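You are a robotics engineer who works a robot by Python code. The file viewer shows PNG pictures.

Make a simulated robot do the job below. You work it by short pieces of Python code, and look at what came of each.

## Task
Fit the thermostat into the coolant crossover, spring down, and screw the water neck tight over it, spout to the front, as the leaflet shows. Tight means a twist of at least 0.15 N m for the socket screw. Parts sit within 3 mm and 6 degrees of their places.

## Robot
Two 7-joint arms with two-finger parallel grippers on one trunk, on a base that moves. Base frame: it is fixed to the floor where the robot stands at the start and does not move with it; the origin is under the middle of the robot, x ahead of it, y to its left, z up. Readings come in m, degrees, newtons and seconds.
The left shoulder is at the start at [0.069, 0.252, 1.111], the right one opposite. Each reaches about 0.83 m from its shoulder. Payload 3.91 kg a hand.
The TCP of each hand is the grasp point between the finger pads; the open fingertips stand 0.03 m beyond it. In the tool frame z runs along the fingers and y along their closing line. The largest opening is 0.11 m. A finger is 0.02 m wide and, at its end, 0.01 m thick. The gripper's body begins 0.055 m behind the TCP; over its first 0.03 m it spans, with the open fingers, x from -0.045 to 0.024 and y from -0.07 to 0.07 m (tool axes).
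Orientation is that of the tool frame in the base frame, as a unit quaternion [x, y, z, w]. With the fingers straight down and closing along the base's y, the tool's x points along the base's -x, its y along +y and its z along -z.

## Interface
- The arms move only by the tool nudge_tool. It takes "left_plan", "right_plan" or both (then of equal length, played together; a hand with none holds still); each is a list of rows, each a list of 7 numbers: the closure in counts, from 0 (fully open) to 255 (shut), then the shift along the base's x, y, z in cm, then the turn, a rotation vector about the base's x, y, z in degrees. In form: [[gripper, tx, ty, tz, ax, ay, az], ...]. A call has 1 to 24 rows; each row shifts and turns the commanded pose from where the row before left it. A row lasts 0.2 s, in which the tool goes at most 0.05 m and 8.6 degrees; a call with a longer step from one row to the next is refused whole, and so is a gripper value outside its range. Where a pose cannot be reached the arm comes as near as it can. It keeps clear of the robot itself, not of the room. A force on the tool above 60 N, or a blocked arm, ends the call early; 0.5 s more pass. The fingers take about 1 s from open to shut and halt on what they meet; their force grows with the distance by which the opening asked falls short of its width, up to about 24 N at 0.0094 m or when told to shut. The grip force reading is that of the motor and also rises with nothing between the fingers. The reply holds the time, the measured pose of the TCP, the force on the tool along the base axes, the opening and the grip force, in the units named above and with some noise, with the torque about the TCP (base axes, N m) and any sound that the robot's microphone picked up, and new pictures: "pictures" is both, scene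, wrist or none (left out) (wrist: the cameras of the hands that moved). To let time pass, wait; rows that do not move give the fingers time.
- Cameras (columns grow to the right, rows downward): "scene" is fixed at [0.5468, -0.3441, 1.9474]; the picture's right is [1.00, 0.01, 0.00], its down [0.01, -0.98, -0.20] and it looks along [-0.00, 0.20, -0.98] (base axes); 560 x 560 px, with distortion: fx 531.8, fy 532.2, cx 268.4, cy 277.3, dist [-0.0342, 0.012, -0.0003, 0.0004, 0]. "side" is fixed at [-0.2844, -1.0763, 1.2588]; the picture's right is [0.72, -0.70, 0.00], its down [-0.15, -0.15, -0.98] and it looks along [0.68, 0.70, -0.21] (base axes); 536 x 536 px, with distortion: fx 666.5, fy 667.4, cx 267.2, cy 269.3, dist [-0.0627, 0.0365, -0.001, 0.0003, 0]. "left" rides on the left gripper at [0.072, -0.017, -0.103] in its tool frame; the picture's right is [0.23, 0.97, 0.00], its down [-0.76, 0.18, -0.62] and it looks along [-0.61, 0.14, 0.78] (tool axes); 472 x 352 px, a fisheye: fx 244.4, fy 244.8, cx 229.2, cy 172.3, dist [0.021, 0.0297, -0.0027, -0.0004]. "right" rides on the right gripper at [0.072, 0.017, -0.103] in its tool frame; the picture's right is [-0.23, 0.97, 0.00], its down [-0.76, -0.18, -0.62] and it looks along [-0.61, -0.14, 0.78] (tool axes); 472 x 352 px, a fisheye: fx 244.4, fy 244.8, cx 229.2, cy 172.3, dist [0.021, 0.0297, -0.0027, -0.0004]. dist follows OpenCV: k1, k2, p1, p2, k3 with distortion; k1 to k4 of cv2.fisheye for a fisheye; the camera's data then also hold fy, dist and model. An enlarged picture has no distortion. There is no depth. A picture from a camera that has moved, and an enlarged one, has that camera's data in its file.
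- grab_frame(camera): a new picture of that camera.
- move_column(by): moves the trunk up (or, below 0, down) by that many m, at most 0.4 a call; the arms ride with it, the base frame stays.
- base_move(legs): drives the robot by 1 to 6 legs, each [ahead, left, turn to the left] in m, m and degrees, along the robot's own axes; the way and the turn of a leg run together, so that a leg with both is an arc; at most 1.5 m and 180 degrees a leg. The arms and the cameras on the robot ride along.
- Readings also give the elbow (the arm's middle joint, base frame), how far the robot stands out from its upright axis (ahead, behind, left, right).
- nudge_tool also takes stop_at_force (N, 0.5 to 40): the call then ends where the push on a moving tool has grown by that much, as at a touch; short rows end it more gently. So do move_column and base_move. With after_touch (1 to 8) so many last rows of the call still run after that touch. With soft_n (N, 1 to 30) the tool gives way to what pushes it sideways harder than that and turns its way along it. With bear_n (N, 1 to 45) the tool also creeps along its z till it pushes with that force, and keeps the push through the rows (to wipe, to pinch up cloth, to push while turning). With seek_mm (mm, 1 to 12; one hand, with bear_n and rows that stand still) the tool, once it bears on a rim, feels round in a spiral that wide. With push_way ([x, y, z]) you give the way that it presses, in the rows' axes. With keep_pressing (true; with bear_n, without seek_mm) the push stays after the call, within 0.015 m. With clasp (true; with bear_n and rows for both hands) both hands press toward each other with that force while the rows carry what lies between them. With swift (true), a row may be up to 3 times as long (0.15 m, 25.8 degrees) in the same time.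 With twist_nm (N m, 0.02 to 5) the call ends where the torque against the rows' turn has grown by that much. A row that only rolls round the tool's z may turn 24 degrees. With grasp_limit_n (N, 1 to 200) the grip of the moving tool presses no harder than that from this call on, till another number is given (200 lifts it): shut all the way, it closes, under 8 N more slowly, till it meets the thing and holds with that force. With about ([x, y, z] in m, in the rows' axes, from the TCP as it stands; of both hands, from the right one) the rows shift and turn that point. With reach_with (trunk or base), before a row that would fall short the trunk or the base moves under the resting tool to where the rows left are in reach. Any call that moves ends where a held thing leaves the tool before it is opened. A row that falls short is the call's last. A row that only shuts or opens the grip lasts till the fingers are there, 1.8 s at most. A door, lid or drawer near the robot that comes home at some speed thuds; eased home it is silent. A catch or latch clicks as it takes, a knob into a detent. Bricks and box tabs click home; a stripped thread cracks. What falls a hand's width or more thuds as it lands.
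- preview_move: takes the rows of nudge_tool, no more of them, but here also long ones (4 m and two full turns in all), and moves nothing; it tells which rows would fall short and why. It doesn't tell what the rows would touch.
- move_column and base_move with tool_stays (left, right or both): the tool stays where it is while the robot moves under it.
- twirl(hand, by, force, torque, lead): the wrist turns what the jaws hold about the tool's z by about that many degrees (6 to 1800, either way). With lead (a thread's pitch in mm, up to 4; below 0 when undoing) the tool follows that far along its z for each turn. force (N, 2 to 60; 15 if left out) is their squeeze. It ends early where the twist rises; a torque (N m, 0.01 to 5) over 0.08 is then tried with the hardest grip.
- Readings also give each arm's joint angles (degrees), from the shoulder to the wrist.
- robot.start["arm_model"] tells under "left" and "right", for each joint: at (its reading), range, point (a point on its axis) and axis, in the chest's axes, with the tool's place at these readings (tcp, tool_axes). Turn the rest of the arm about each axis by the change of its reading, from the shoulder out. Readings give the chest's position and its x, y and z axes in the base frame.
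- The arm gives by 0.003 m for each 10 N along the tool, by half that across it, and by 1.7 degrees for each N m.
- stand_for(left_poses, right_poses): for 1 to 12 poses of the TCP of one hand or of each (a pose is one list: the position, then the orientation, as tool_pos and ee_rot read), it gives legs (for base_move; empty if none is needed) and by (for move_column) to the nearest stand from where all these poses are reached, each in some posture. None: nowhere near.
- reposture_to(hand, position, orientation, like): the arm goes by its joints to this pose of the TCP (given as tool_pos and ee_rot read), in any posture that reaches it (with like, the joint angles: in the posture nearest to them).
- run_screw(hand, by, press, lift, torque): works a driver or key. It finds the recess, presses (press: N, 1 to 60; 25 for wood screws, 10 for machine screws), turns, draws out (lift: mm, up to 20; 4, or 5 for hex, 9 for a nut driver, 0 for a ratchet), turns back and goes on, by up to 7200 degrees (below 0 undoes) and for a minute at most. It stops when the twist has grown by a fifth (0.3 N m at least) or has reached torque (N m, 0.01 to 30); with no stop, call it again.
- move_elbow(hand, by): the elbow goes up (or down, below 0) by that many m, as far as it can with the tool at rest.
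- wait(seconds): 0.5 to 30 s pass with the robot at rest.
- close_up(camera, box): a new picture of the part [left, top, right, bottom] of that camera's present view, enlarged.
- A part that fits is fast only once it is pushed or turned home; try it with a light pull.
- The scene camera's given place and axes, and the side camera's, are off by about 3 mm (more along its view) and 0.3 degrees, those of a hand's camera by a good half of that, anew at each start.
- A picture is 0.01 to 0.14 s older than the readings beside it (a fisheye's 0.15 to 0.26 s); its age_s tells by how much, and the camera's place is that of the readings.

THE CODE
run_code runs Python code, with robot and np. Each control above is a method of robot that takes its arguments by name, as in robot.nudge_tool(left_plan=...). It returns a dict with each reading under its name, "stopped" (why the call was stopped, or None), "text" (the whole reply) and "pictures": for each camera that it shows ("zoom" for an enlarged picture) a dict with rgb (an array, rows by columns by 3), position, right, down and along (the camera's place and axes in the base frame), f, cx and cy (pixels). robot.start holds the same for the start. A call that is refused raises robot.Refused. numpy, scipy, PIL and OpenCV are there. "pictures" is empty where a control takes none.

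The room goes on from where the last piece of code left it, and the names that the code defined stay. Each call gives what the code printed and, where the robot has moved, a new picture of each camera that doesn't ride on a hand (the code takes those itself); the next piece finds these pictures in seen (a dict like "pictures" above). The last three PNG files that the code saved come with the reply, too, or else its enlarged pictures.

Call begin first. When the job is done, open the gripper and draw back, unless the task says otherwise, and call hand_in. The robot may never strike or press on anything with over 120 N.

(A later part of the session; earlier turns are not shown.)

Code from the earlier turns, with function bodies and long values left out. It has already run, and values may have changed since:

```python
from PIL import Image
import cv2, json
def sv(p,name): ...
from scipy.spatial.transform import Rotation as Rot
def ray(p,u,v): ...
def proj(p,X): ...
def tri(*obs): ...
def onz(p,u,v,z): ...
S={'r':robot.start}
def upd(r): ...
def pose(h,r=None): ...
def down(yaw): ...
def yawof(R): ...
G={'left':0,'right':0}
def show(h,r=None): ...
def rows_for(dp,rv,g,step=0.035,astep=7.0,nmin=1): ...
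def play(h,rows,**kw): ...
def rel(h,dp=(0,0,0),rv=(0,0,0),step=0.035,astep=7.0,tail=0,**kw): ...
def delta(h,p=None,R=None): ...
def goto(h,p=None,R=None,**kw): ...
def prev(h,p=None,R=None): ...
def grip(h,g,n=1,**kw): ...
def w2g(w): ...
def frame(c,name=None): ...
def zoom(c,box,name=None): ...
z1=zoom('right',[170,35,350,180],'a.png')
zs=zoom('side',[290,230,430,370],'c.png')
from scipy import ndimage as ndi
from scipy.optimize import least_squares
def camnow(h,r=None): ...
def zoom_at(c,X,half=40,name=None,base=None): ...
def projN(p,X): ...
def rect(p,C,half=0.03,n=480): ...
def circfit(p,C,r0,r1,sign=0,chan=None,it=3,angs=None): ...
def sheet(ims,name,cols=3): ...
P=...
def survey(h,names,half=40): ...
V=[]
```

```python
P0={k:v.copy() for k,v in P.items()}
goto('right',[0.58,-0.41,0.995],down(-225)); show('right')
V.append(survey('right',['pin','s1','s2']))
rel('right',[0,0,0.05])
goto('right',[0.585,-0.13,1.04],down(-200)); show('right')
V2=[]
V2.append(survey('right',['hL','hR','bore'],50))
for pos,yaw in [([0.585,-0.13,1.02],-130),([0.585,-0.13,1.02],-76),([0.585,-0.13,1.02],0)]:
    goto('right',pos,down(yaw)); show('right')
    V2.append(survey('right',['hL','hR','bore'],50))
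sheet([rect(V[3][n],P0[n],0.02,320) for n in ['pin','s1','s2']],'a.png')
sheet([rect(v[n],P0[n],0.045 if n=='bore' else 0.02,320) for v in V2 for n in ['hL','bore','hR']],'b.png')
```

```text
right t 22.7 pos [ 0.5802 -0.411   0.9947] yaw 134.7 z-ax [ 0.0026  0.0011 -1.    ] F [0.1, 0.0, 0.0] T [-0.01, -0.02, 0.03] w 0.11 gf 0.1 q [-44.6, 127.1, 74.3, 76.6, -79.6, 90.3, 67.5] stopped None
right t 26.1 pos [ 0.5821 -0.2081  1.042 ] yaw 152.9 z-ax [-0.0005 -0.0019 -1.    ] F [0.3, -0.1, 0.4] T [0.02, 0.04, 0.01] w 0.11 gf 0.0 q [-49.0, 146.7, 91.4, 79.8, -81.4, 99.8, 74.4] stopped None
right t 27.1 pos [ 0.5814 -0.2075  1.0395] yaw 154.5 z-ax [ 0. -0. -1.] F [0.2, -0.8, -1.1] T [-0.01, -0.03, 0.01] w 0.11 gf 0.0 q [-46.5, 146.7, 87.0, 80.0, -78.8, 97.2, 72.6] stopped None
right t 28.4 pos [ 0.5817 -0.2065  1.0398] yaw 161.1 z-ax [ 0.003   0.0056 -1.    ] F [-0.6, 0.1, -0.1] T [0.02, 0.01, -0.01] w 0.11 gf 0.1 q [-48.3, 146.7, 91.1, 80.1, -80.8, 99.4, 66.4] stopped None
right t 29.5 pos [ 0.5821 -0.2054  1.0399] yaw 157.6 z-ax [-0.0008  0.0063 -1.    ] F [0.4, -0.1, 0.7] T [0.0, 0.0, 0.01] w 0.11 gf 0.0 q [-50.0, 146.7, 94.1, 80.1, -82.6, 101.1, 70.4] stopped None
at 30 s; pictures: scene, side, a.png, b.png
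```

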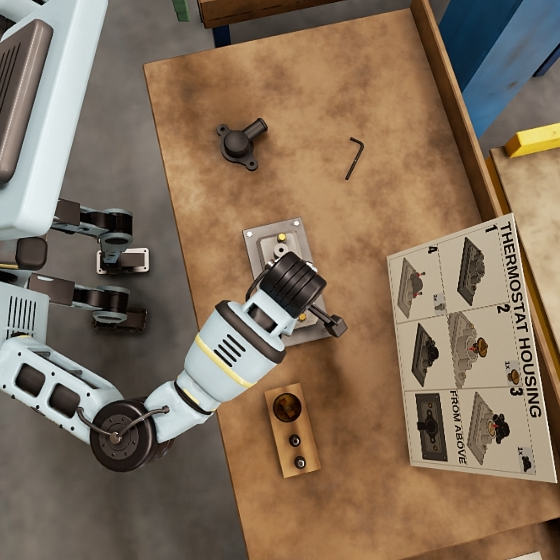

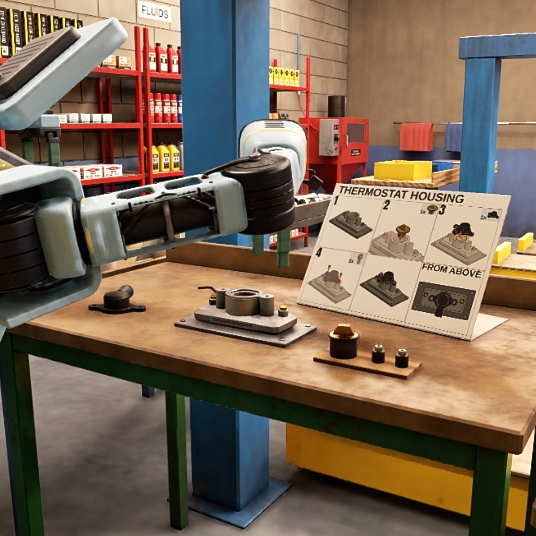

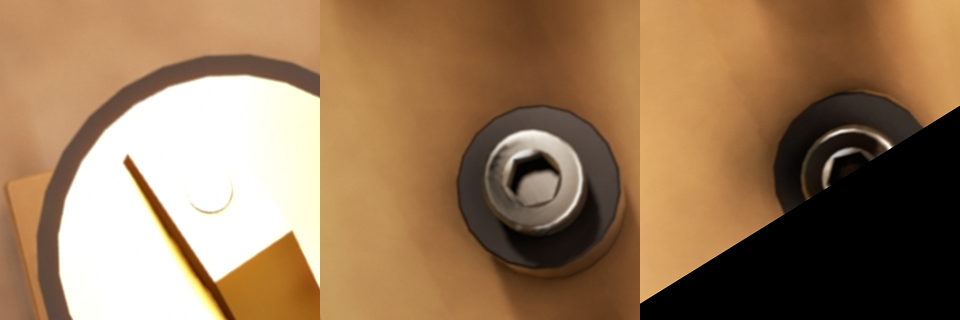

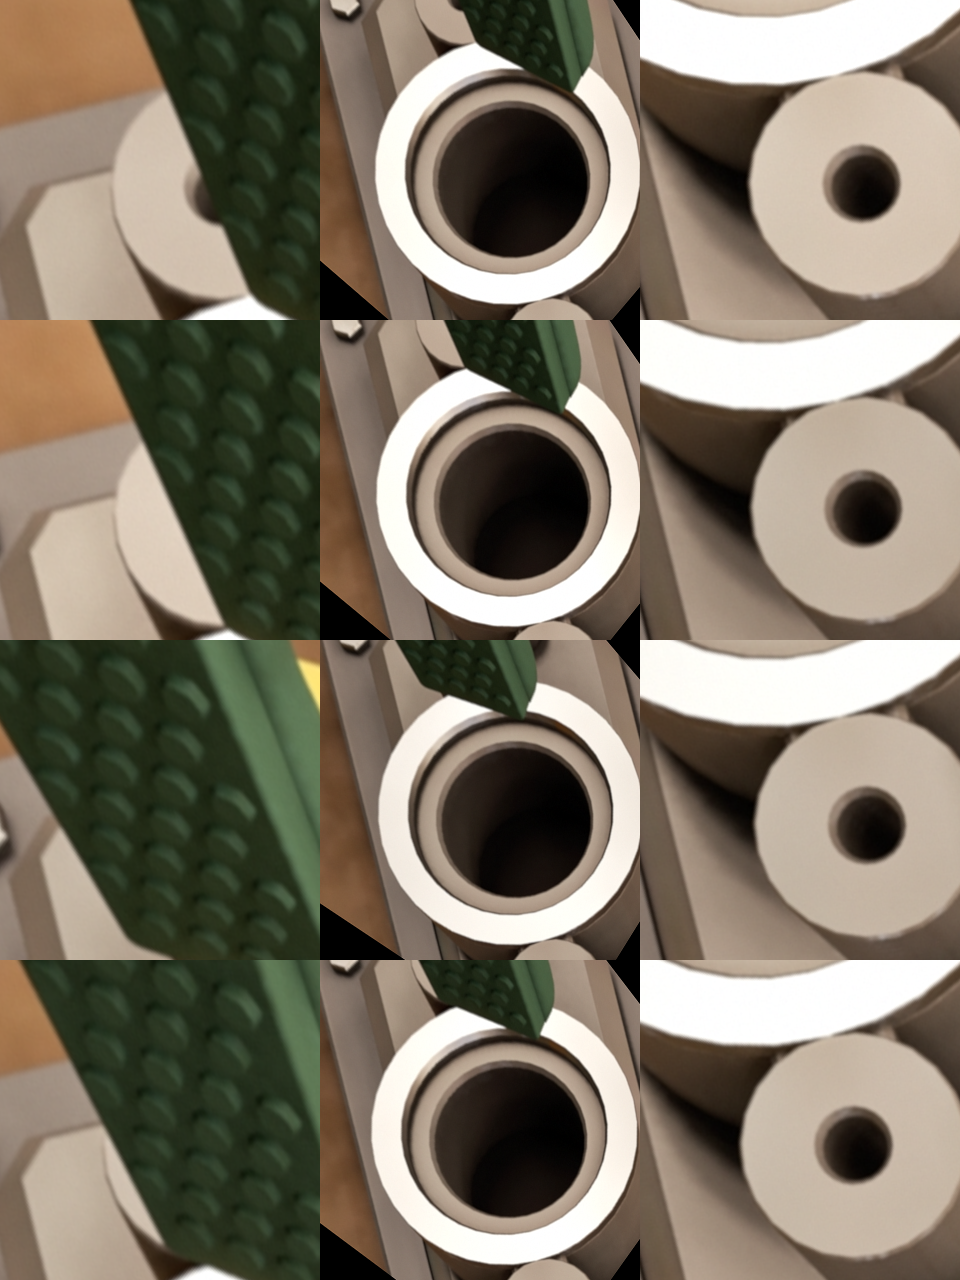

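```python
AM=robot.start['arm_model']
def fk(h,q,r=None,full=False):
    r=r or S['r'];m=AM[h];T=np.eye(4);pts=[]
    for i in range(7):
        a=np.array(m['axis'][i]);a=a/np.linalg.norm(a);pt=np.array(m['point'][i])
        pts.append(T[:3,:3]@pt+T[:3,3])
        Rm=Rot.from_rotvec(a*np.radians(q[i]-m['at'][i])).as_matrix()
        Ti=np.eye(4);Ti[:3,:3]=Rm;Ti[:3,3]=pt-Rm@pt;T=T@Ti
    C=np.array(r['chest axes']).T;c=np.array(r['chest position'])
    p=c+C@(T[:3,:3]@np.array(m['tcp'])+T[:3,3]);Rm=C@T[:3,:3]@np.array(m['tool_axes']).T
    if full: return p,Rot.from_matrix(Rm),[c+C@x for x in pts]
    return p,Rot.from_matrix(Rm)
print(fk('right',S['r']['right_joint angles'])[0],pose('right')[0],S['r']['chest position'],S['r']['chest axes'])
def ik(h,p,R,q0,w=0.02):
    rg=np.array(AM[h]['range']);q0=np.clip(q0,rg[:,0]+1,rg[:,1]-1)
    def f(q):
        pp,RR=fk(h,q);return np.r_[(pp-p)*1000,(RR*R.inv()).as_rotvec(degrees=True)*3,w*(q-q0)]
    s=least_squares(f,q0,bounds=(rg[:,0],rg[:,1]));return s.x,np.linalg.norm(f(s.x)[:6])
for pos,yaw in [([0.585,-0.13,1.02],-76),([0.585,-0.13,0.96],-76),([0.61,-0.49,0.93],-76),([0.47,0.165,0.91],-50)]:
  for q0 in ([130,35,-90,80,-80,100,0],[100,35,-60,80,-60,80,0]):
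    q,e=ik('right',np.array(pos),down(yaw),np.array(q0,float));print(pos,yaw,q.round(0),round(e,2),fk('right',q,full=True)[2][3])
r=robot.nudge_tool(right_plan=[[0,0,-1,1,0,0,0]]);upd(r);print(r['text'])
```

```text
[ 0.5832 -0.2051  1.0402] [ 0.5822 -0.2053  1.0404] [0.053, -0.0002, 1.1181] [[0.8731, 0.0, -0.4875], [0.0, 1.0, 0.0], [0.4875, 0.0, 0.8731]]
[0.585, -0.13, 1.02] -76 [129.  24. -88.  77. -83.  98. -50.] 0.01 [ 0.3826 -0.3584  1.1633]
[0.585, -0.13, 1.02] -76 [124.  23. -80.  77. -88. 103. -50.] 0.01 [ 0.3864 -0.3561  1.1411]
[0.585, -0.13, 0.96] -76 [124.  25. -91.  80. -86.  92. -49.] 0.01 [ 0.3842 -0.3641  1.1356]
[0.585, -0.13, 0.96] -76 [119.  24. -83.  80. -91.  97. -49.] 0.01 [ 0.3858 -0.3628  1.1117]
[0.61, -0.49, 0.93] -76 [122.  51. -94.  58. -88.  90. -98.] 0.02 [ 0.3013 -0.4936  1.1192]
[0.61, -0.49, 0.93] -76 [116.  51. -81.  58. -95.  94. -98.] 0.02 [ 0.302  -0.493   1.0991]
[0.47, 0.165, 0.91] -50 [120. -16. -93.  63. -88.  87. -51.] 0.02 [ 0.3817 -0.1306  1.1123]
[0.47, 0.165, 0.91] -50 [118. -16. -90.  63. -91.  90. -51.] 0.02 [ 0.3818 -0.1309  1.1029]
time_s: 31.3
left_tool_pos: [0.3996, 0.3314, 1.1792]
left_ee_rot: [0.001, 1.0, 0.0, 0.0]
left_contact_force: [0.1, 0.3, 0.3]
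left_torque: [0.01, -0.02, 0.01]
left_width: 0.1101
left_grasp_force: 0.1
left_joint angles: [158.1, 61.5, -91.2, 107.2, -60.4, 115.1, -127.7]
left_elbow: [0.2135, 0.5299, 1.2265]
right_tool_pos: [0.5817, -0.2161, 1.0472]
right_ee_rot: [0.981, -0.194, 0.0, -0.002]
right_contact_force: [0.3, 0.3, 0.0]
right_torque: [0.01, -0.03, 0.02]
right_width: 0.11
right_grasp_force: 0.0
right_joint angles: [-48.1, 145.8, 91.8, 79.7, -80.9, 100.5, 68.9]
right_elbow: [0.3543, -0.4139, 1.1771]
right joints allow a turn about the tool's z of: [100.0, -240.0]
trunk travel left (down, up): [-0.375, 0.139]
robot x, y, heading: [0.0002, -0.0011, 0.1]
stands out: [0.67, 0.3, 0.599, 0.483]
chest position: [0.0524, -0.0, 1.121]
chest axes: [[0.8744, 0.0, -0.4853], [0.0, 1.0, 0.0], [0.4853, 0.0, 0.8744]]
at 31 s; pictures: scene, side
```

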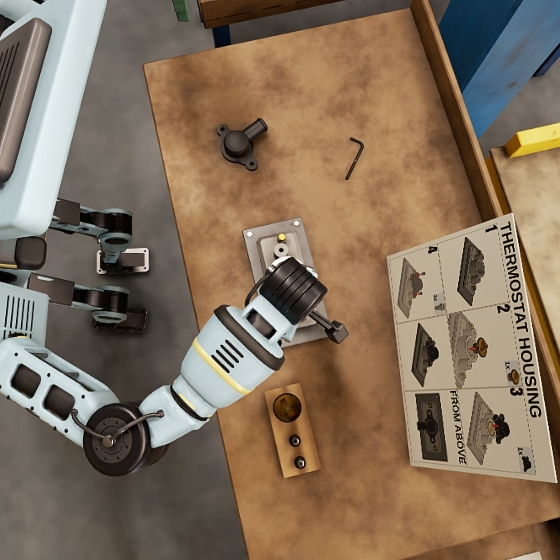

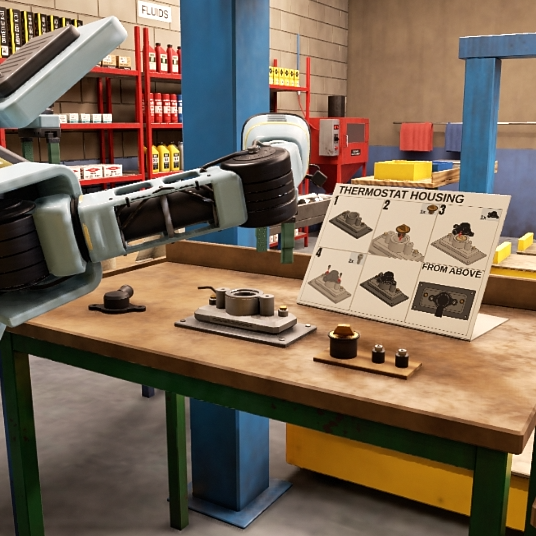

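```python
def yawto(h,p,yaw_delta,**kw):
    # move with an explicit turn about z, then keep upright
    p0,R0=pose(h); dp=np.zeros(3) if p is None else np.array(p)-p0
    return rel(h,dp,[0,0,yaw_delta],**kw)
yawto('right',[0.45,-0.40,1.14],110); show('right')
goto('right',[0.33,-0.50,1.15],down(-90)); show('right')
q1=np.array(S['r']['right_joint angles'])
tp=np.array([0.36,-0.48,1.15])
q,e=ik('right',tp,down(-90),np.array([140,65,-85,110,-70,110,-50.]));print(q,e)
for t in np.linspace(0,1,9):
    pp,RR,pts=fk('right',q1+(q-q1)*t,full=True);print(round(t,2),pp,pts[3],RR.as_matrix()[:,2])
```

```text
right t 35.6 pos [ 0.4507 -0.4001  1.141 ] yaw -92.6 z-ax [-0.0055  0.0086 -0.9999] F [-1.0, 0.7, -0.5] T [0.02, -0.01, 0.03] w 0.11 gf 0.1 q [-13.6, 116.4, 66.6, 97.8, -66.7, 107.0, -54.0] stopped None
right t 37.4 pos [ 0.3321 -0.5002  1.1506] yaw -89.8 z-ax [-0.0014 -0.0071 -1.    ] F [0.3, 0.6, 0.3] T [-0.01, 0.03, -0.03] w 0.11 gf 0.0 q [49.2, 103.3, 11.0, 107.4, -66.9, 115.3, -68.8] stopped None
[ 170.       84.248  -104.8215  108.0247  -72.4126  115.      -61.7681] 29.319418666900017
0.0 [ 0.3322 -0.5     1.15  ] [ 0.0683 -0.5739  1.1983] [ 0.0007 -0.0054 -1.    ]
0.12 [ 0.3255 -0.5108  1.1385] [ 0.0581 -0.5785  1.1783] [ 0.0217  0.0448 -0.9988]
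0.25 [ 0.3251 -0.5145  1.1265] [ 0.0562 -0.5818  1.1587] [ 0.0402  0.093  -0.9948]
0.38 [ 0.3303 -0.512   1.1167] [ 0.0616 -0.584   1.1422] [ 0.055   0.1321 -0.9897]
0.5 [ 0.3396 -0.5049  1.1111] [ 0.0724 -0.5849  1.1313] [ 0.066   0.156  -0.9855]
0.62 [ 0.3506 -0.4951  1.1107] [ 0.0858 -0.5847  1.1272] [ 0.0751  0.161  -0.9841]
0.75 [ 0.3611 -0.4851  1.1156] [ 0.099  -0.5836  1.1303] [ 0.0846  0.1455 -0.9857]
0.88 [ 0.3692 -0.4769  1.1251] [ 0.1093 -0.5818  1.14  ] [ 0.0967  0.1105 -0.9892]
1.0 [ 0.3735 -0.4727  1.138 ] [ 0.1141 -0.5796  1.1546] [ 0.1124  0.0597 -0.9919]
at 37 s; pictures: scene, side
```

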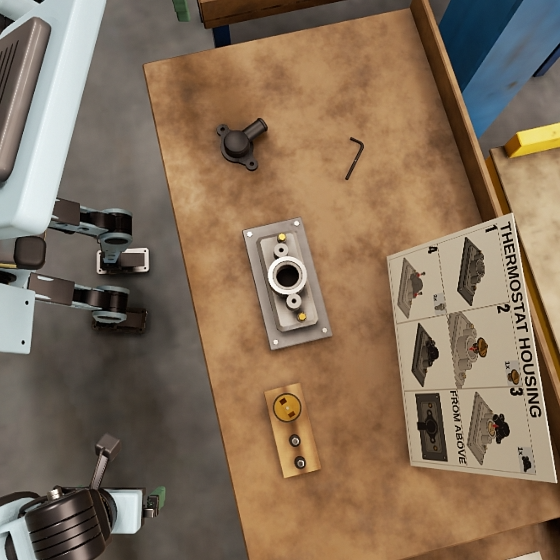

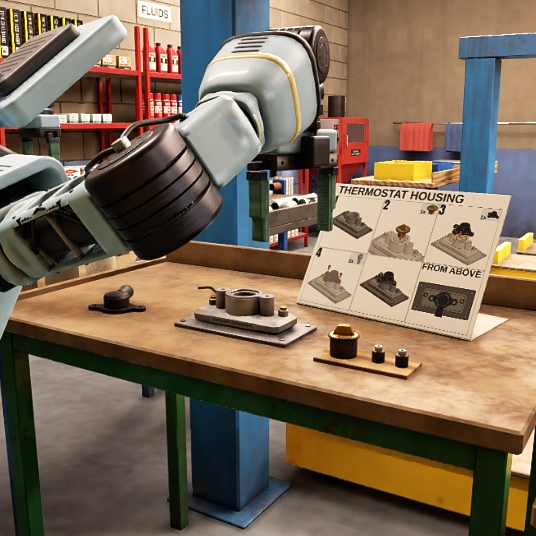

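```python
tp=np.array([0.48,-0.42,1.09])
q,e=ik('right',tp,down(-90),np.array([135,65,-90,95,-75,105,-50.]));print(q,e)
for t in np.linspace(0,1,6):
    pp,RR,pts=fk('right',q1+(q-q1)*t,full=True);print(round(t,2),pp,pts[3],RR.as_matrix()[:,2])
if e<1:
    r=upd(robot.reposture_to(hand='right',position=tp.tolist(),orientation=down(-90).as_quat().tolist(),like=q.tolist()));show('right');print(r['text'][:200])
```

```text
[139.9662  66.2468 -88.2683  95.461  -79.0935 109.9479 -58.7305] 0.0015138553800419347
0.0 [ 0.3322 -0.5     1.15  ] [ 0.0683 -0.5739  1.1983] [ 0.0007 -0.0054 -1.    ]
0.2 [ 0.3446 -0.5136  1.1105] [ 0.074  -0.5829  1.1526] [ 0.0143  0.1244 -0.9921]
0.4 [ 0.3747 -0.502   1.0782] [ 0.103  -0.5837  1.1202] [ 0.0089  0.2091 -0.9778]
0.6 [ 0.4135 -0.4737  1.0629] [ 0.1456 -0.5766  1.1107] [-0.0095  0.2223 -0.9749]
0.8 [ 0.4509 -0.4415  1.0673] [ 0.1888 -0.5629  1.1281] [-0.0193  0.1512 -0.9883]
1.0 [ 0.48 -0.42  1.09] [ 0.2195 -0.5439  1.1699] [ 0.  0. -1.]
right t 41.4 pos [ 0.4807 -0.4208  1.0904] yaw -90.2 z-ax [-0.     -0.0028 -1.    ] F [0.3, -0.3, -0.1] T [-0.02, 0.02, 0.04] w 0.11 gf 0.1 q [135.3, 66.1, -82.5, 95.7, -80.7, 111.7, -58.2] stopped None
time_s: 41.4
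left_tool_pos: [0.3997, 0.3312, 1.1795]
left_ee_rot: [0.001, 1.0, 0.0, 0.0]
left_contact_force: [-0.5, 0.7, -0.3]
left_torque: [0.04, 0.03, 0.0]
left_width: 0.1101
left_grasp_force: 0.1
l
at 41 s; pictures: scene, side
```

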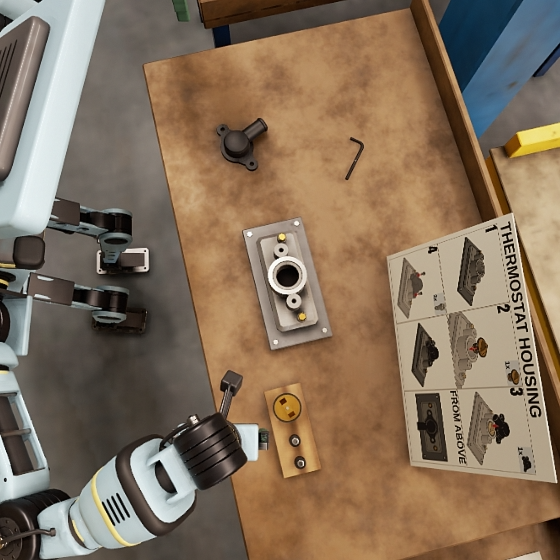

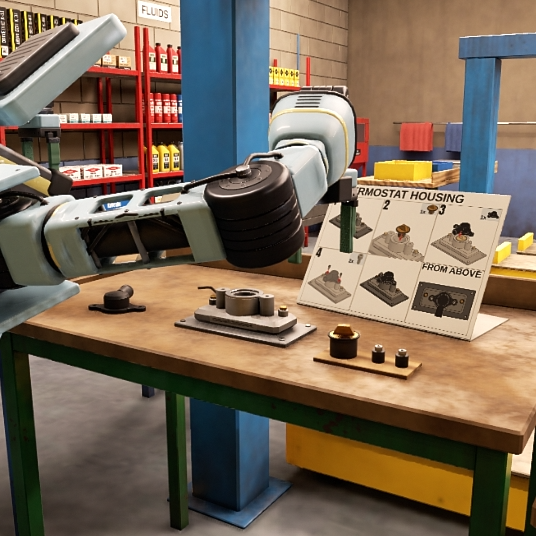

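```python
def go(h,p=None,R=None,tol=0.004,**kw):
    r=goto(h,p,R,**kw)
    dp,rv=delta(h,p,R)
    if np.linalg.norm(dp)>tol or np.linalg.norm(rv)>2:
        show(h); raise RuntimeError('not reached %s %s %s'%(dp,rv,r['text'][:300]))
    return r
V2old=V2;V2=[]
for pos,yaw in [([0.59,-0.14,1.02],-76),([0.60,-0.13,1.02],10),([0.58,-0.135,1.02],-150),([0.585,-0.12,1.02],-250)]:
    go('right',pos,down(yaw)); show('right')
    V2.append(survey('right',['hL','hR','bore'],50))
sheet([rect(v[n],P0[n]+[0.008,0,0],0.045 if n=='bore' else 0.02,320) for v in V2 for n in ['hL','bore','hR']],'b.png')
```

```text
right t 43.6 pos [ 0.5903 -0.1383  1.0199] yaw -76.1 z-ax [-0.004  -0.0019 -1.    ] F [-1.2, 0.1, -0.6] T [0.0, -0.03, 0.0] w 0.11 gf 0.2 q [129.1, 24.1, -88.5, 75.7, -82.2, 97.8, -51.7] stopped None
right t 47.1 pos [ 0.5974 -0.1318  1.0189] yaw 10.2 z-ax [-0.0036 -0.0043 -1.    ] F [0.6, -0.5, 0.2] T [0.02, -0.01, -0.03] w 0.11 gf 0.0 q [126.9, 22.0, -84.8, 72.6, -85.4, 100.1, -138.8] stopped None
right t 52.5 pos [ 0.5804 -0.1323  1.0204] yaw -149.9 z-ax [-0.0019 -0.0005 -1.    ] F [0.4, 0.3, 0.5] T [0.0, -0.01, -0.01] w 0.11 gf 0.0 q [129.1, 24.7, -89.2, 78.7, -81.8, 96.9, 24.4] stopped None
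right t 56.3 pos [ 0.5835 -0.1218  1.0203] yaw 109.5 z-ax [ 0. -0. -1.] F [0.8, 0.4, -0.2] T [-0.03, -0.02, -0.01] w 0.11 gf 0.0 q [130.7, 22.6, -93.1, 76.5, -79.4, 94.1, 124.4] stopped None
at 57 s; pictures: scene, side, b.png
```

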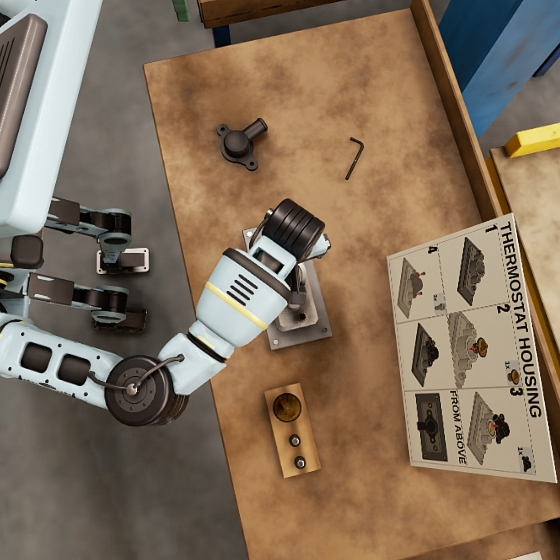

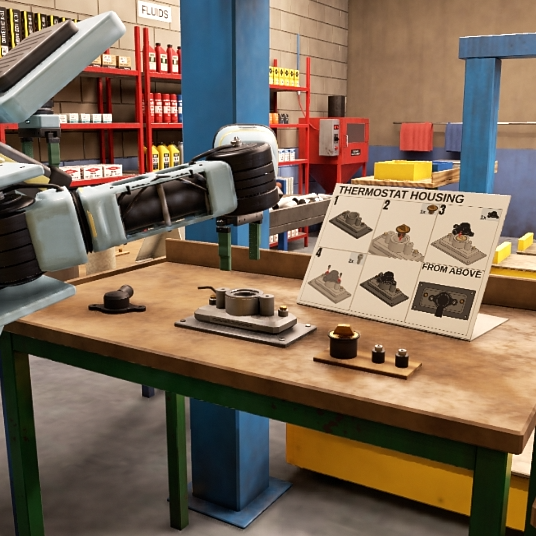

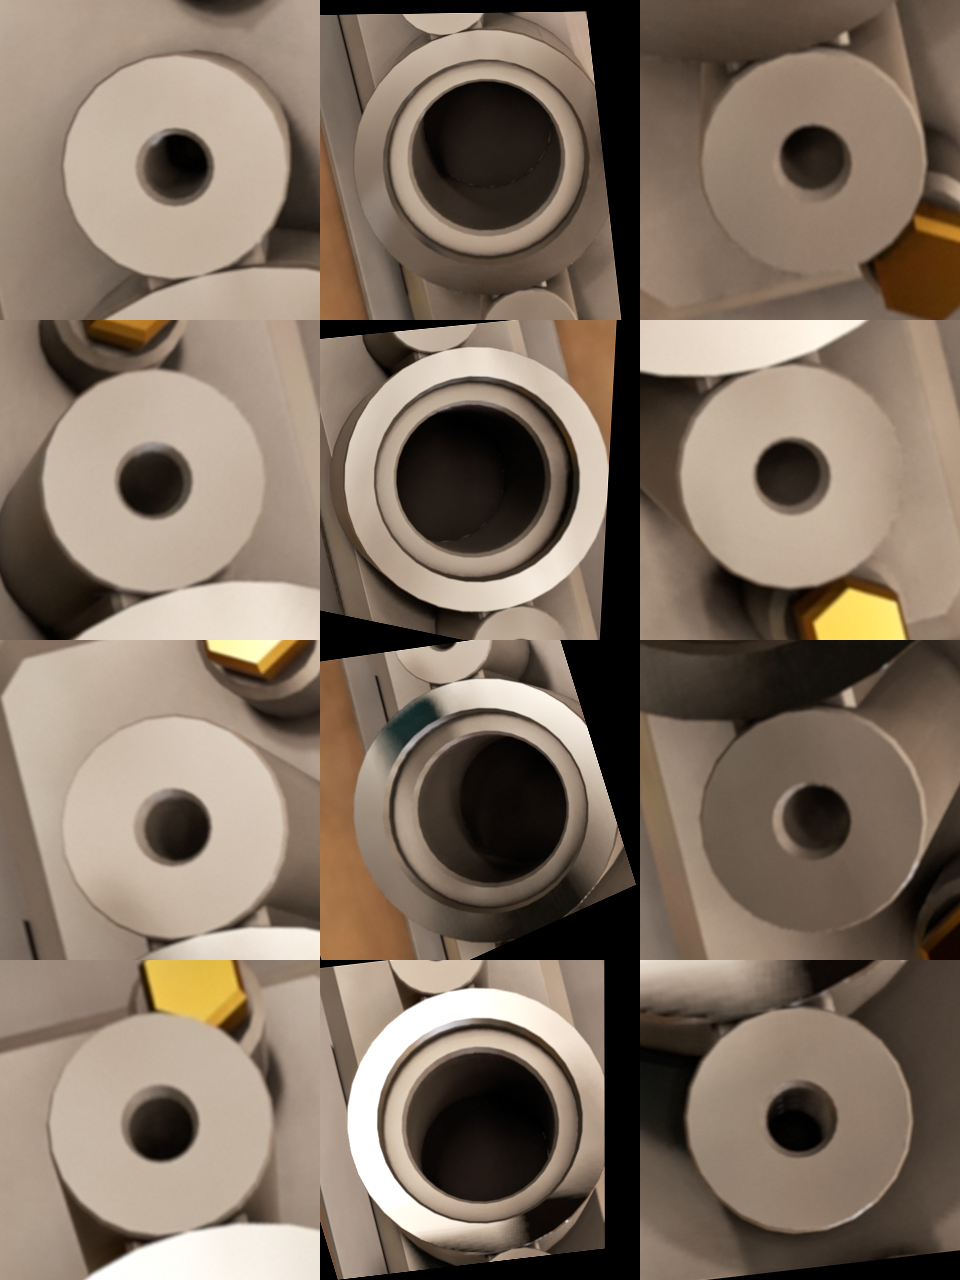

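```python
def unrect(C,half,n,i,j):
    return np.array([C[0]+(i-(n-1)/2)*2*half/n,C[1]-(j-(n-1)/2)*2*half/n,C[2]])
OBS=[]
def addobs(name,p,X):
    u,v=projN(p,np.array(X));OBS.append((name,p,float(u),float(v)))
for v,d in zip(V,[{'pin':(231,171),'s1':(230,159),'s2':(233,157)},{'pin':(212,171),'s1':(215,160),'s2':(216,159)},{'pin':(227,185),'s1':(232,177),'s2':(231,177)},{'pin':(210,189),'s1':(214,180)}]):
    for n,ij in d.items(): addobs(n,v[n],unrect(P0[n],0.02,320,*ij))
for v,d in zip(V2,[{'hL':(175,166),'hR':(173,161)},{'hL':(154,160),'hR':(152,156)},{'hL':(173,186),'hR':(171,180)},{'hL':(160,163),'hR':(160,159)}]):
    for n,ij in d.items(): addobs(n,v[n],unrect(P0[n]+[0.008,0,0],0.02,320,*ij))
for v,ij in zip(V2old,[(221,183),(223,188),(227,184),(213,184)]): addobs('hR',v['hR'],unrect(P0['hR'],0.02,320,*ij))
CAL={'right':np.zeros(6),'left':np.zeros(6)}
def corr(p,c):
    M=np.array([p['right'],p['down'],p['along']]).T
    M2=M@Rot.from_rotvec(c[3:],degrees=True).as_matrix()
    q=dict(p);q['position']=np.array(p['position'])+M@c[:3]/1000;q['right'],q['down'],q['along']=M2.T;return q
names=['pin','s1','s2','hL','hR']
def resid(x):
    out=[]
    for n,p,u,v in OBS:
        X=x[6+3*names.index(n):][:3]/1000;q=corr(p,x[:6]);uu,vv=projN(q,X);d=np.linalg.norm(X-q['position'])*1000/p['f']
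        out+= [(uu-u)*d/0.5,(vv-v)*d/0.5]
    return np.r_[out,x[:3]/1.8,x[3:6]/0.18]
s=least_squares(resid,np.r_[np.zeros(6),np.concatenate([P0[n] for n in names])*1000])
cov=np.linalg.inv(s.jac.T@s.jac);print(s.x[:6],np.sqrt(np.diag(cov))[:6]);print(s.x[6:].reshape(-1,3));print(np.sqrt(np.diag(cov))[6:].reshape(-1,3));print((s.fun[:-6]*0.5).round(2))
CAL['right']=s.x[:6].copy()
for i,n in enumerate(names): P[n]=s.x[6+3*i:][:3]/1000
for k in range(5):
    r=robot.grab_frame(camera='right');p=r['pictures']['right'];print(p['position'],p['along'],r.get('right_tool_pos'),r.get('time_s'))
for k in range(4):
    r=upd(robot.wait(seconds=0.5));p=frame('right');print(p['position'],p['along'],r.get('right_tool_pos'),r['right_ee_rot'],r.get('time_s'))
```

```text
[-0.8317 -0.3664 -0.5365  0.0658 -0.1646  0.0134] [0.5686 1.2178 1.4573 0.1649 0.1514 0.1497]
[[ 585.4725 -384.6836  922.326 ]
 [ 601.0721 -447.9467  895.0183]
 [ 611.4115 -488.852   895.0812]
 [ 572.3108  -82.2796  934.4331]
 [ 597.569  -183.3757  934.8274]]
[[0.2473 0.3145 2.1525]
 [0.2647 0.2886 2.3065]
 [0.3976 0.6181 2.3913]
 [0.2822 0.3631 2.2256]
 [0.2026 0.2132 2.0089]]
[-0.5  -0.45 -0.07 -0.15 -0.32 -0.04  0.06  0.45 -0.01  0.14  0.04  0.16  0.28  0.18 -0.1   0.19  0.02 -0.12 -0.28 -0.08 -0.14 -0.14 -0.07 -0.01
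  0.17 -0.01  0.05  1.03  0.76  1.18 -1.    0.03 -0.99  0.    1.08 -1.12  1.22 -1.3   0.12 -0.04 -0.19  0.55  0.42  0.51 -0.72 -0.92]
[ 0.5928 -0.196   1.1231] [-0.0723  0.6194 -0.7818] None None
[ 0.5928 -0.196   1.1231] [-0.0723  0.6194 -0.7818] None None
[ 0.5928 -0.196   1.1231] [-0.0723  0.6194 -0.7818] None None
[ 0.5928 -0.196   1.1231] [-0.0723  0.6194 -0.7818] None None
[ 0.5928 -0.196   1.1231] [-0.0723  0.6194 -0.7818] None None
[ 0.5929 -0.1961  1.1231] [-0.0725  0.6194 -0.7817] [0.5835, -0.1219, 1.0204] [0.818, -0.575, -0.001, -0.001] 57.3
[ 0.5929 -0.1962  1.1231] [-0.0725  0.6194 -0.7817] [0.5835, -0.1219, 1.0203] [0.818, -0.575, -0.001, -0.001] 57.8
[ 0.5929 -0.1961  1.1231] [-0.0725  0.6194 -0.7817] [0.5835, -0.1219, 1.0204] [0.818, -0.575, -0.001, -0.001] 58.4
[ 0.5929 -0.1961  1.1231] [-0.0725  0.6194 -0.7817] [0.5835, -0.1219, 1.0204] [0.818, -0.575, -0.001, -0.001] 58.9
at 59 s; pictures: scene, side
```

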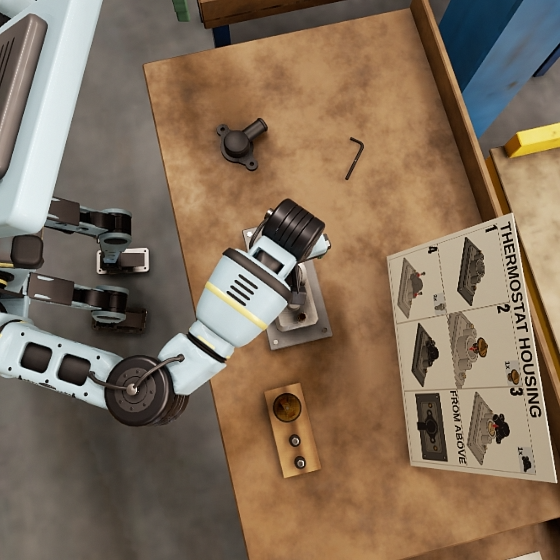

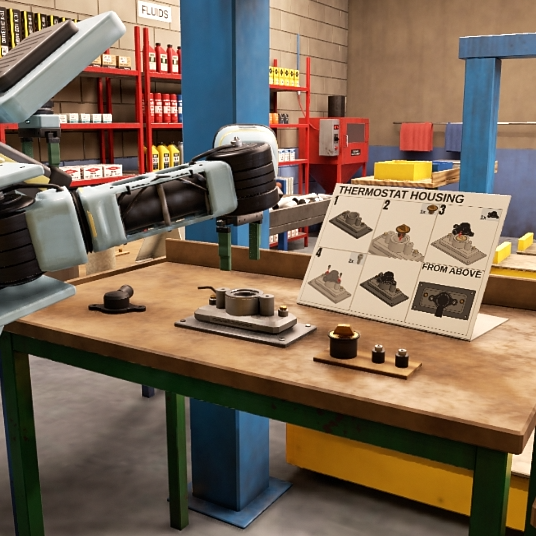

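```python
P['bore']=(P['hL']+P['hR'])/2
go('right',[0.585,-0.25,1.03],down(-150))
G['right']=w2g(0.032)
go('right',[P['pin'][0],P['pin'][1],1.0],down(-56.5))
go('right',[P['pin'][0],P['pin'][1],0.962],down(-56.5),step=0.015,tail=1)
go('right',[P['pin'][0],P['pin'][1],0.960],down(-56.5),tail=2);show('right')
def mark(p,pts,col=(255,0,0),r=4):
    im=np.ascontiguousarray(p['rgb'].copy())
    for X in pts:
        u,v=projN(p,np.array(X));cv2.drawMarker(im,(int(round(float(u))),int(round(float(v)))),col,cv2.MARKER_CROSS,2*r,1)
    return im
def toolpts(h,L):
    p,R=pose(h);return [p+R.apply(x) for x in L]
def hz(h,X,half=45):
    z=zoom_at(h,X,half);q=corr(z,CAL[h]);q['raw']=z;q['tool']=pose(h);return q
z=hz('right',P['pin'],55);w=S['r']['right_width']/2
Image.fromarray(mark(z,toolpts('right',[[sx*0.01,sy*w,0.03] for sx in(-1,1) for sy in(-1,1)])+[P['pin']])).save('a.png')
zs=zoom('side',[300,275,390,365],'b.png')
```

```text
right t 67.3 pos [ 0.5849 -0.3847  0.9588] yaw -56.5 z-ax [ 0.0053 -0.0028 -1.    ] F [0.0, 0.0, -0.5] T [0.02, 0.0, 0.0] w 0.0316 gf 0.1 q [121.4, 52.0, -87.1, 78.9, -89.7, 94.8, -96.6] stopped None
at 67 s; pictures: scene, side, a.png, b.png
```

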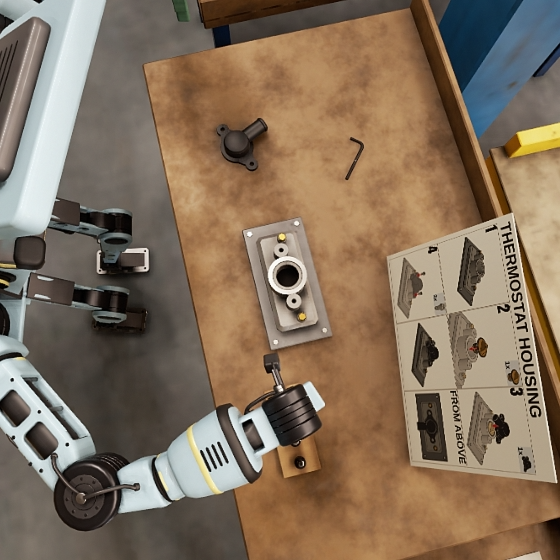

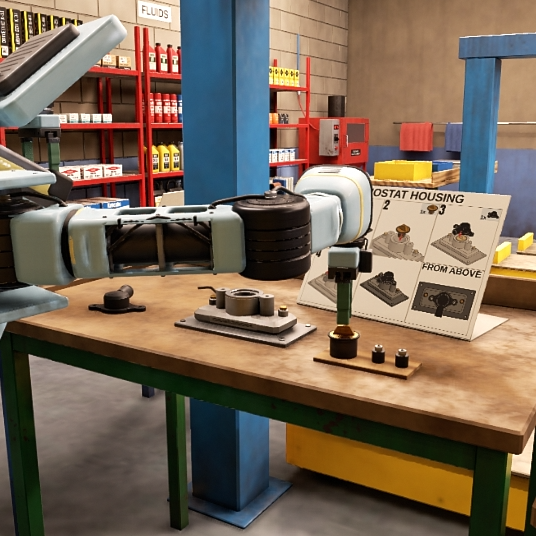

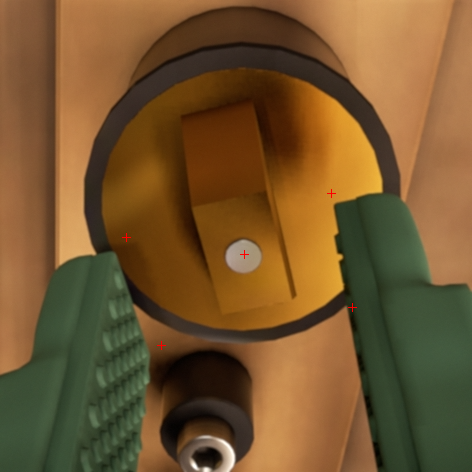

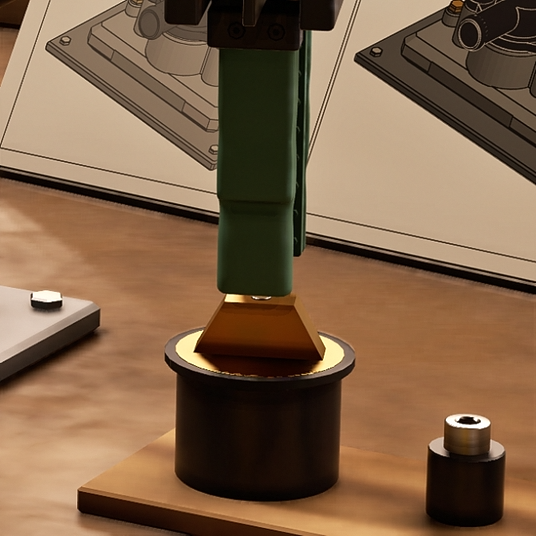

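```python
goto('right',[P['pin'][0],P['pin'][1],0.9395],down(-56.5),step=0.008,stop_at_force=5,tail=2);show('right')
grip('right',w2g(0.018),2);show('right')
z=hz('right',P['pin'],55);w=S['r']['right_width']/2
Image.fromarray(mark(z,toolpts('right',[[sx*0.01,sy*w,0.03] for sx in(-1,1) for sy in(-1,1)])+[P['pin']])).save('a.png')
zs=zoom('side',[300,275,390,365],'b.png')
```

```text
right t 68.6 pos [ 0.5865 -0.386   0.941 ] yaw -56.6 z-ax [-0.0054 -0.0016 -1.    ] F [-0.1, -0.8, 0.0] T [0.05, -0.01, 0.01] w 0.0316 gf 0.1 q [119.5, 51.9, -87.5, 78.4, -90.2, 93.2, -96.9] stopped None
right t 69.4 pos [ 0.5865 -0.386   0.941 ] yaw -56.6 z-ax [-0.0054 -0.0016 -1.    ] F [0.0, 0.1, -0.6] T [-0.01, 0.03, -0.01] w 0.0178 gf 0.0 q [119.5, 51.9, -87.5, 78.4, -90.2, 93.2, -96.9] stopped None
at 69 s; pictures: scene, side, a.png, b.png
```

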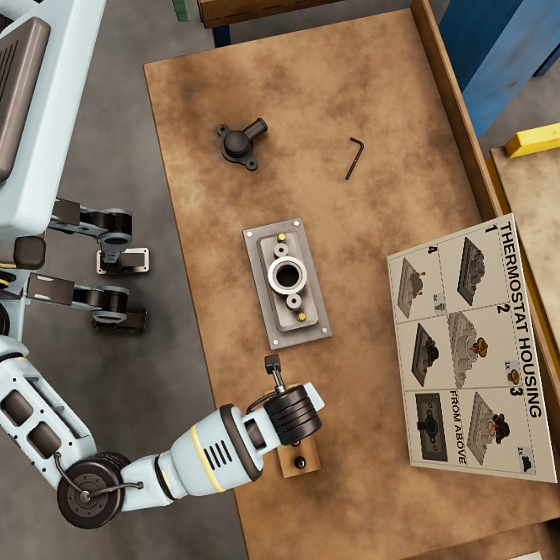

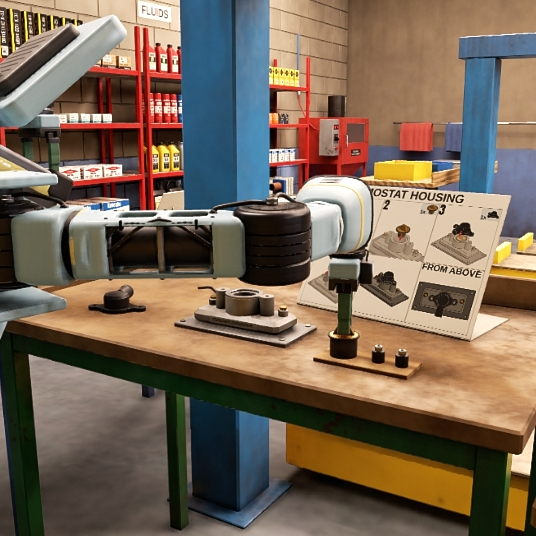

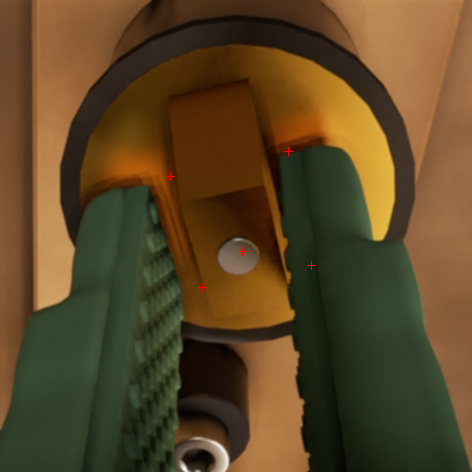

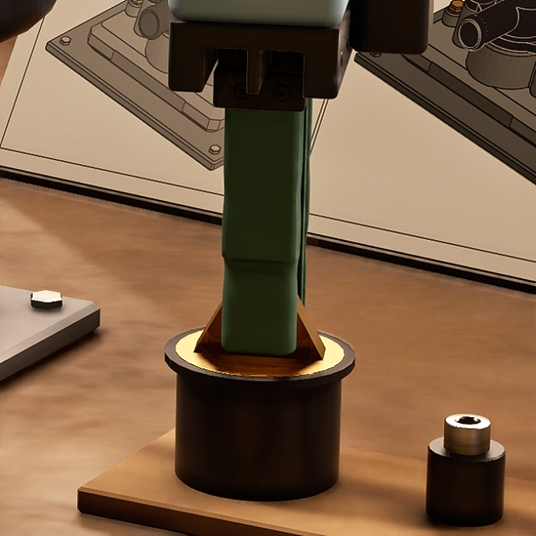

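```python
def fine(h,p,R=None,n=3,tol=0.0005,**kw):
    for k in range(n):
        dp,rv=delta(h,p,R)
        if np.linalg.norm(dp)<tol and np.linalg.norm(rv)<0.35: break
        r=rel(h,dp*(1 if k==0 else 0.7),rv*(1 if k==0 else 0.7),tail=1,**kw)
        if r['stopped']: break
    return S['r']
fine('right',[P['pin'][0],P['pin'][1],0.9395],down(-56.5));show('right')
z=hz('right',P['pin'],55);w=S['r']['right_width']/2
Image.fromarray(mark(z,toolpts('right',[[sx*0.01,sy*w,0.03] for sx in(-1,1) for sy in(-1,1)])+[P['pin']])).save('a.png')
grip('right',255,3);show('right')
z=hz('right',P['pin'],55);w=S['r']['right_width']/2
Image.fromarray(mark(z,toolpts('right',[[sx*0.01,sy*w,0.03] for sx in(-1,1) for sy in(-1,1)])+[P['pin']])).save('b.png')
```

```text
right t 71.3 pos [ 0.5855 -0.3852  0.9404] yaw -56.3 z-ax [-0.0008  0.0027 -1.    ] F [0.6, -0.5, -0.1] T [0.01, -0.02, -0.03] w 0.0178 gf 0.0 q [119.3, 51.8, -87.3, 78.4, -90.2, 92.9, -97.0] stopped None
right t 72.3 pos [ 0.5855 -0.3853  0.9404] yaw -56.3 z-ax [-0.0008  0.0027 -1.    ] F [-1.1, -0.2, -0.7] T [0.03, 0.0, -0.01] w 0.0112 gf 24.1 q [119.3, 51.8, -87.3, 78.4, -90.1, 92.9, -96.9] stopped None
at 72 s; pictures: scene, side, a.png, b.png
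```

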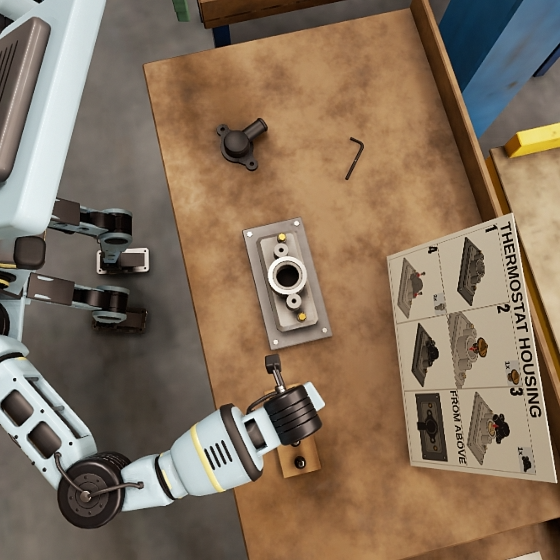

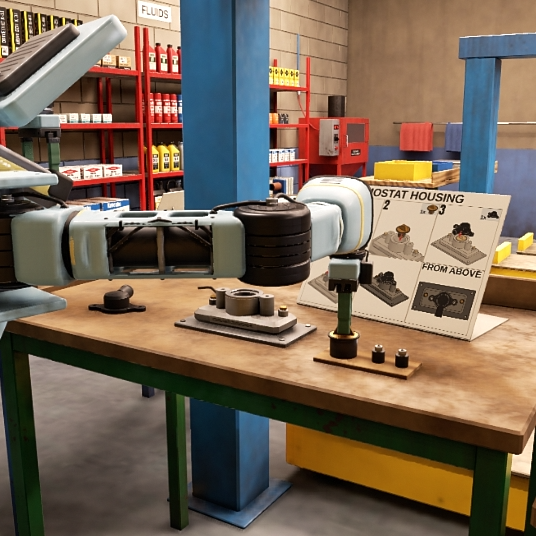

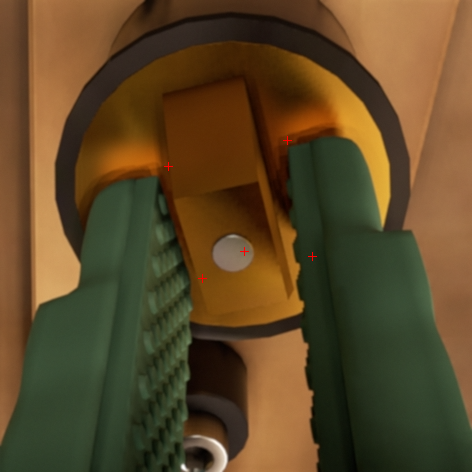

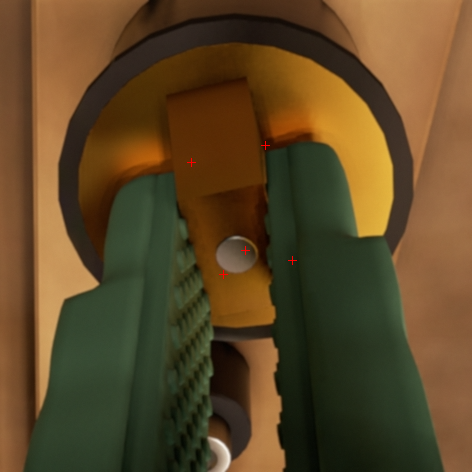

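```python
rel('right',[0,0,0.03],step=0.006,stop_at_force=12);show('right')
rel('right',[0,0,0.05],step=0.015,tail=3);show('right')
zs=zoom('side',[300,260,390,350],'b.png')
z=hz('right',toolpts('right',[[0,0,0.025]])[0],55);sv(z,'a.png')
```

```text
right t 73.9 pos [ 0.5842 -0.3851  0.9689] yaw -56.3 z-ax [-0.0008  0.0027 -1.    ] F [0.3, -0.6, -0.8] T [0.0, -0.03, 0.03] w 0.0112 gf 23.9 q [121.8, 51.7, -86.1, 78.1, -89.3, 96.4, -97.0] stopped None
right t 75.4 pos [ 0.5856 -0.3851  1.0195] yaw -56.3 z-ax [-0.0008  0.0027 -1.    ] F [-0.4, 0.0, 0.0] T [-0.01, 0.01, 0.02] w 0.0112 gf 23.9 q [127.0, 50.3, -85.9, 75.5, -87.3, 101.2, -97.8] stopped None
at 75 s; pictures: scene, side, b.png, a.png
```

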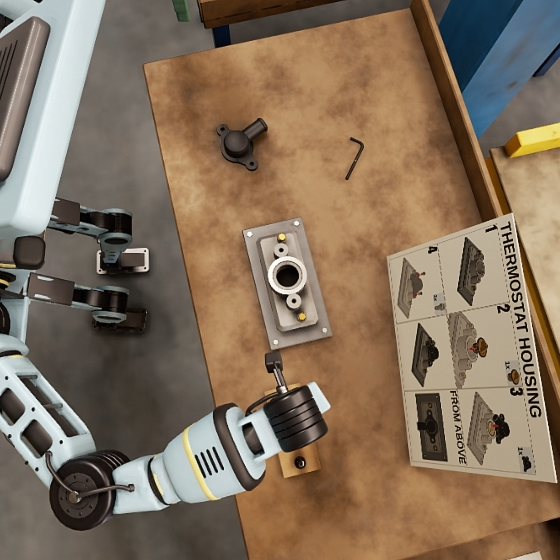

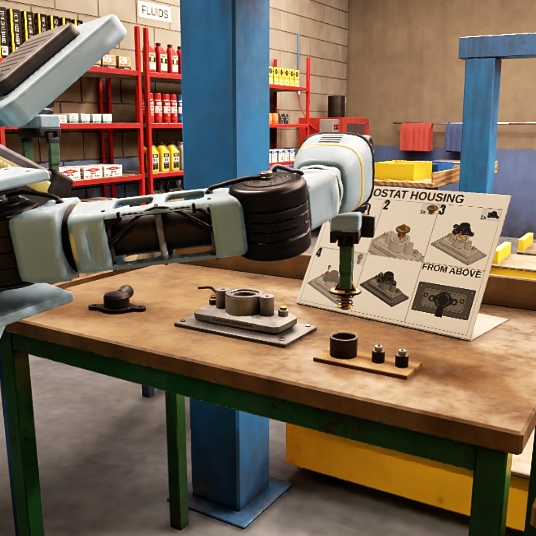

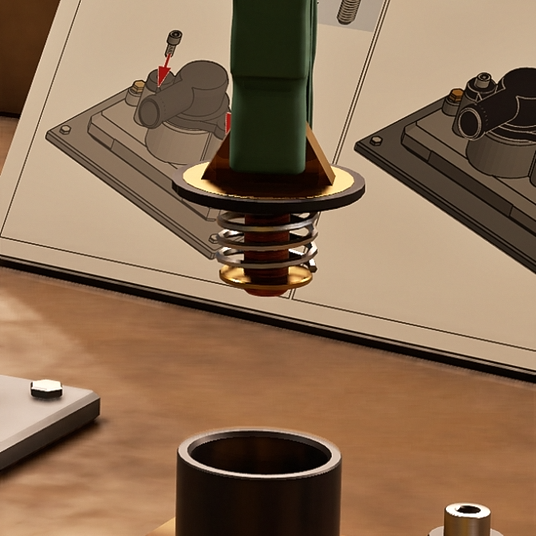

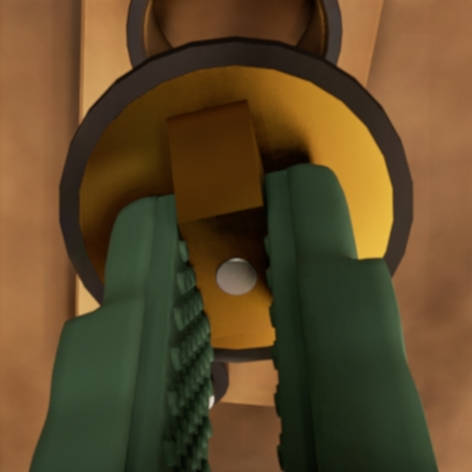

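```python
rel('right',[0,0,0.015])
B=P['bore']
go('right',[B[0],B[1],1.03],down(-76),step=0.025)
fine('right',[B[0],B[1],1.015],down(-76))
goto('right',[B[0],B[1],0.980],down(-76),step=0.008,stop_at_force=5)
fine('right',[B[0],B[1],0.979],down(-76));show('right')
z=hz('right',toolpts('right',[[0,0,0.035]])[0],65);sv(z,'a.png')
zs=zoom('side',[200,250,290,340],'b.png')
pt=toolpts('right',[[0,0,0.0342]])[0]
print(pt,circfit(z,pt,0.025,0.031,angs=np.arange(20,190,3)), circfit(z,pt,0.022,0.027,sign=-1,angs=np.arange(20,190,3)))
print(circfit(z,B,0.034,0.040,angs=np.arange(20,190,3)))
```

```text
right t 84.6 pos [ 0.5849 -0.1346  0.9804] yaw -75.9 z-ax [ 0.0044 -0.0009 -1.    ] F [0.4, -0.1, -0.1] T [-0.01, -0.01, 0.0] w 0.0112 gf 23.3 q [124.1, 24.9, -88.0, 79.1, -86.4, 94.8, -49.7] stopped None
[ 0.585  -0.1346  0.9462] (array([ 0.5855, -0.1327,  0.9462]), np.float64(0.02807936488678287), np.float64(0.37884911346110217)) (array([ 0.5846, -0.1333,  0.9462]), np.float64(0.02409071947531564), np.float64(0.047255495547200016))
(array([ 0.5841, -0.1322,  0.9346]), np.float64(0.037537514410486826), np.float64(0.06743040222455254))
at 85 s; pictures: scene, side, a.png, b.png
```

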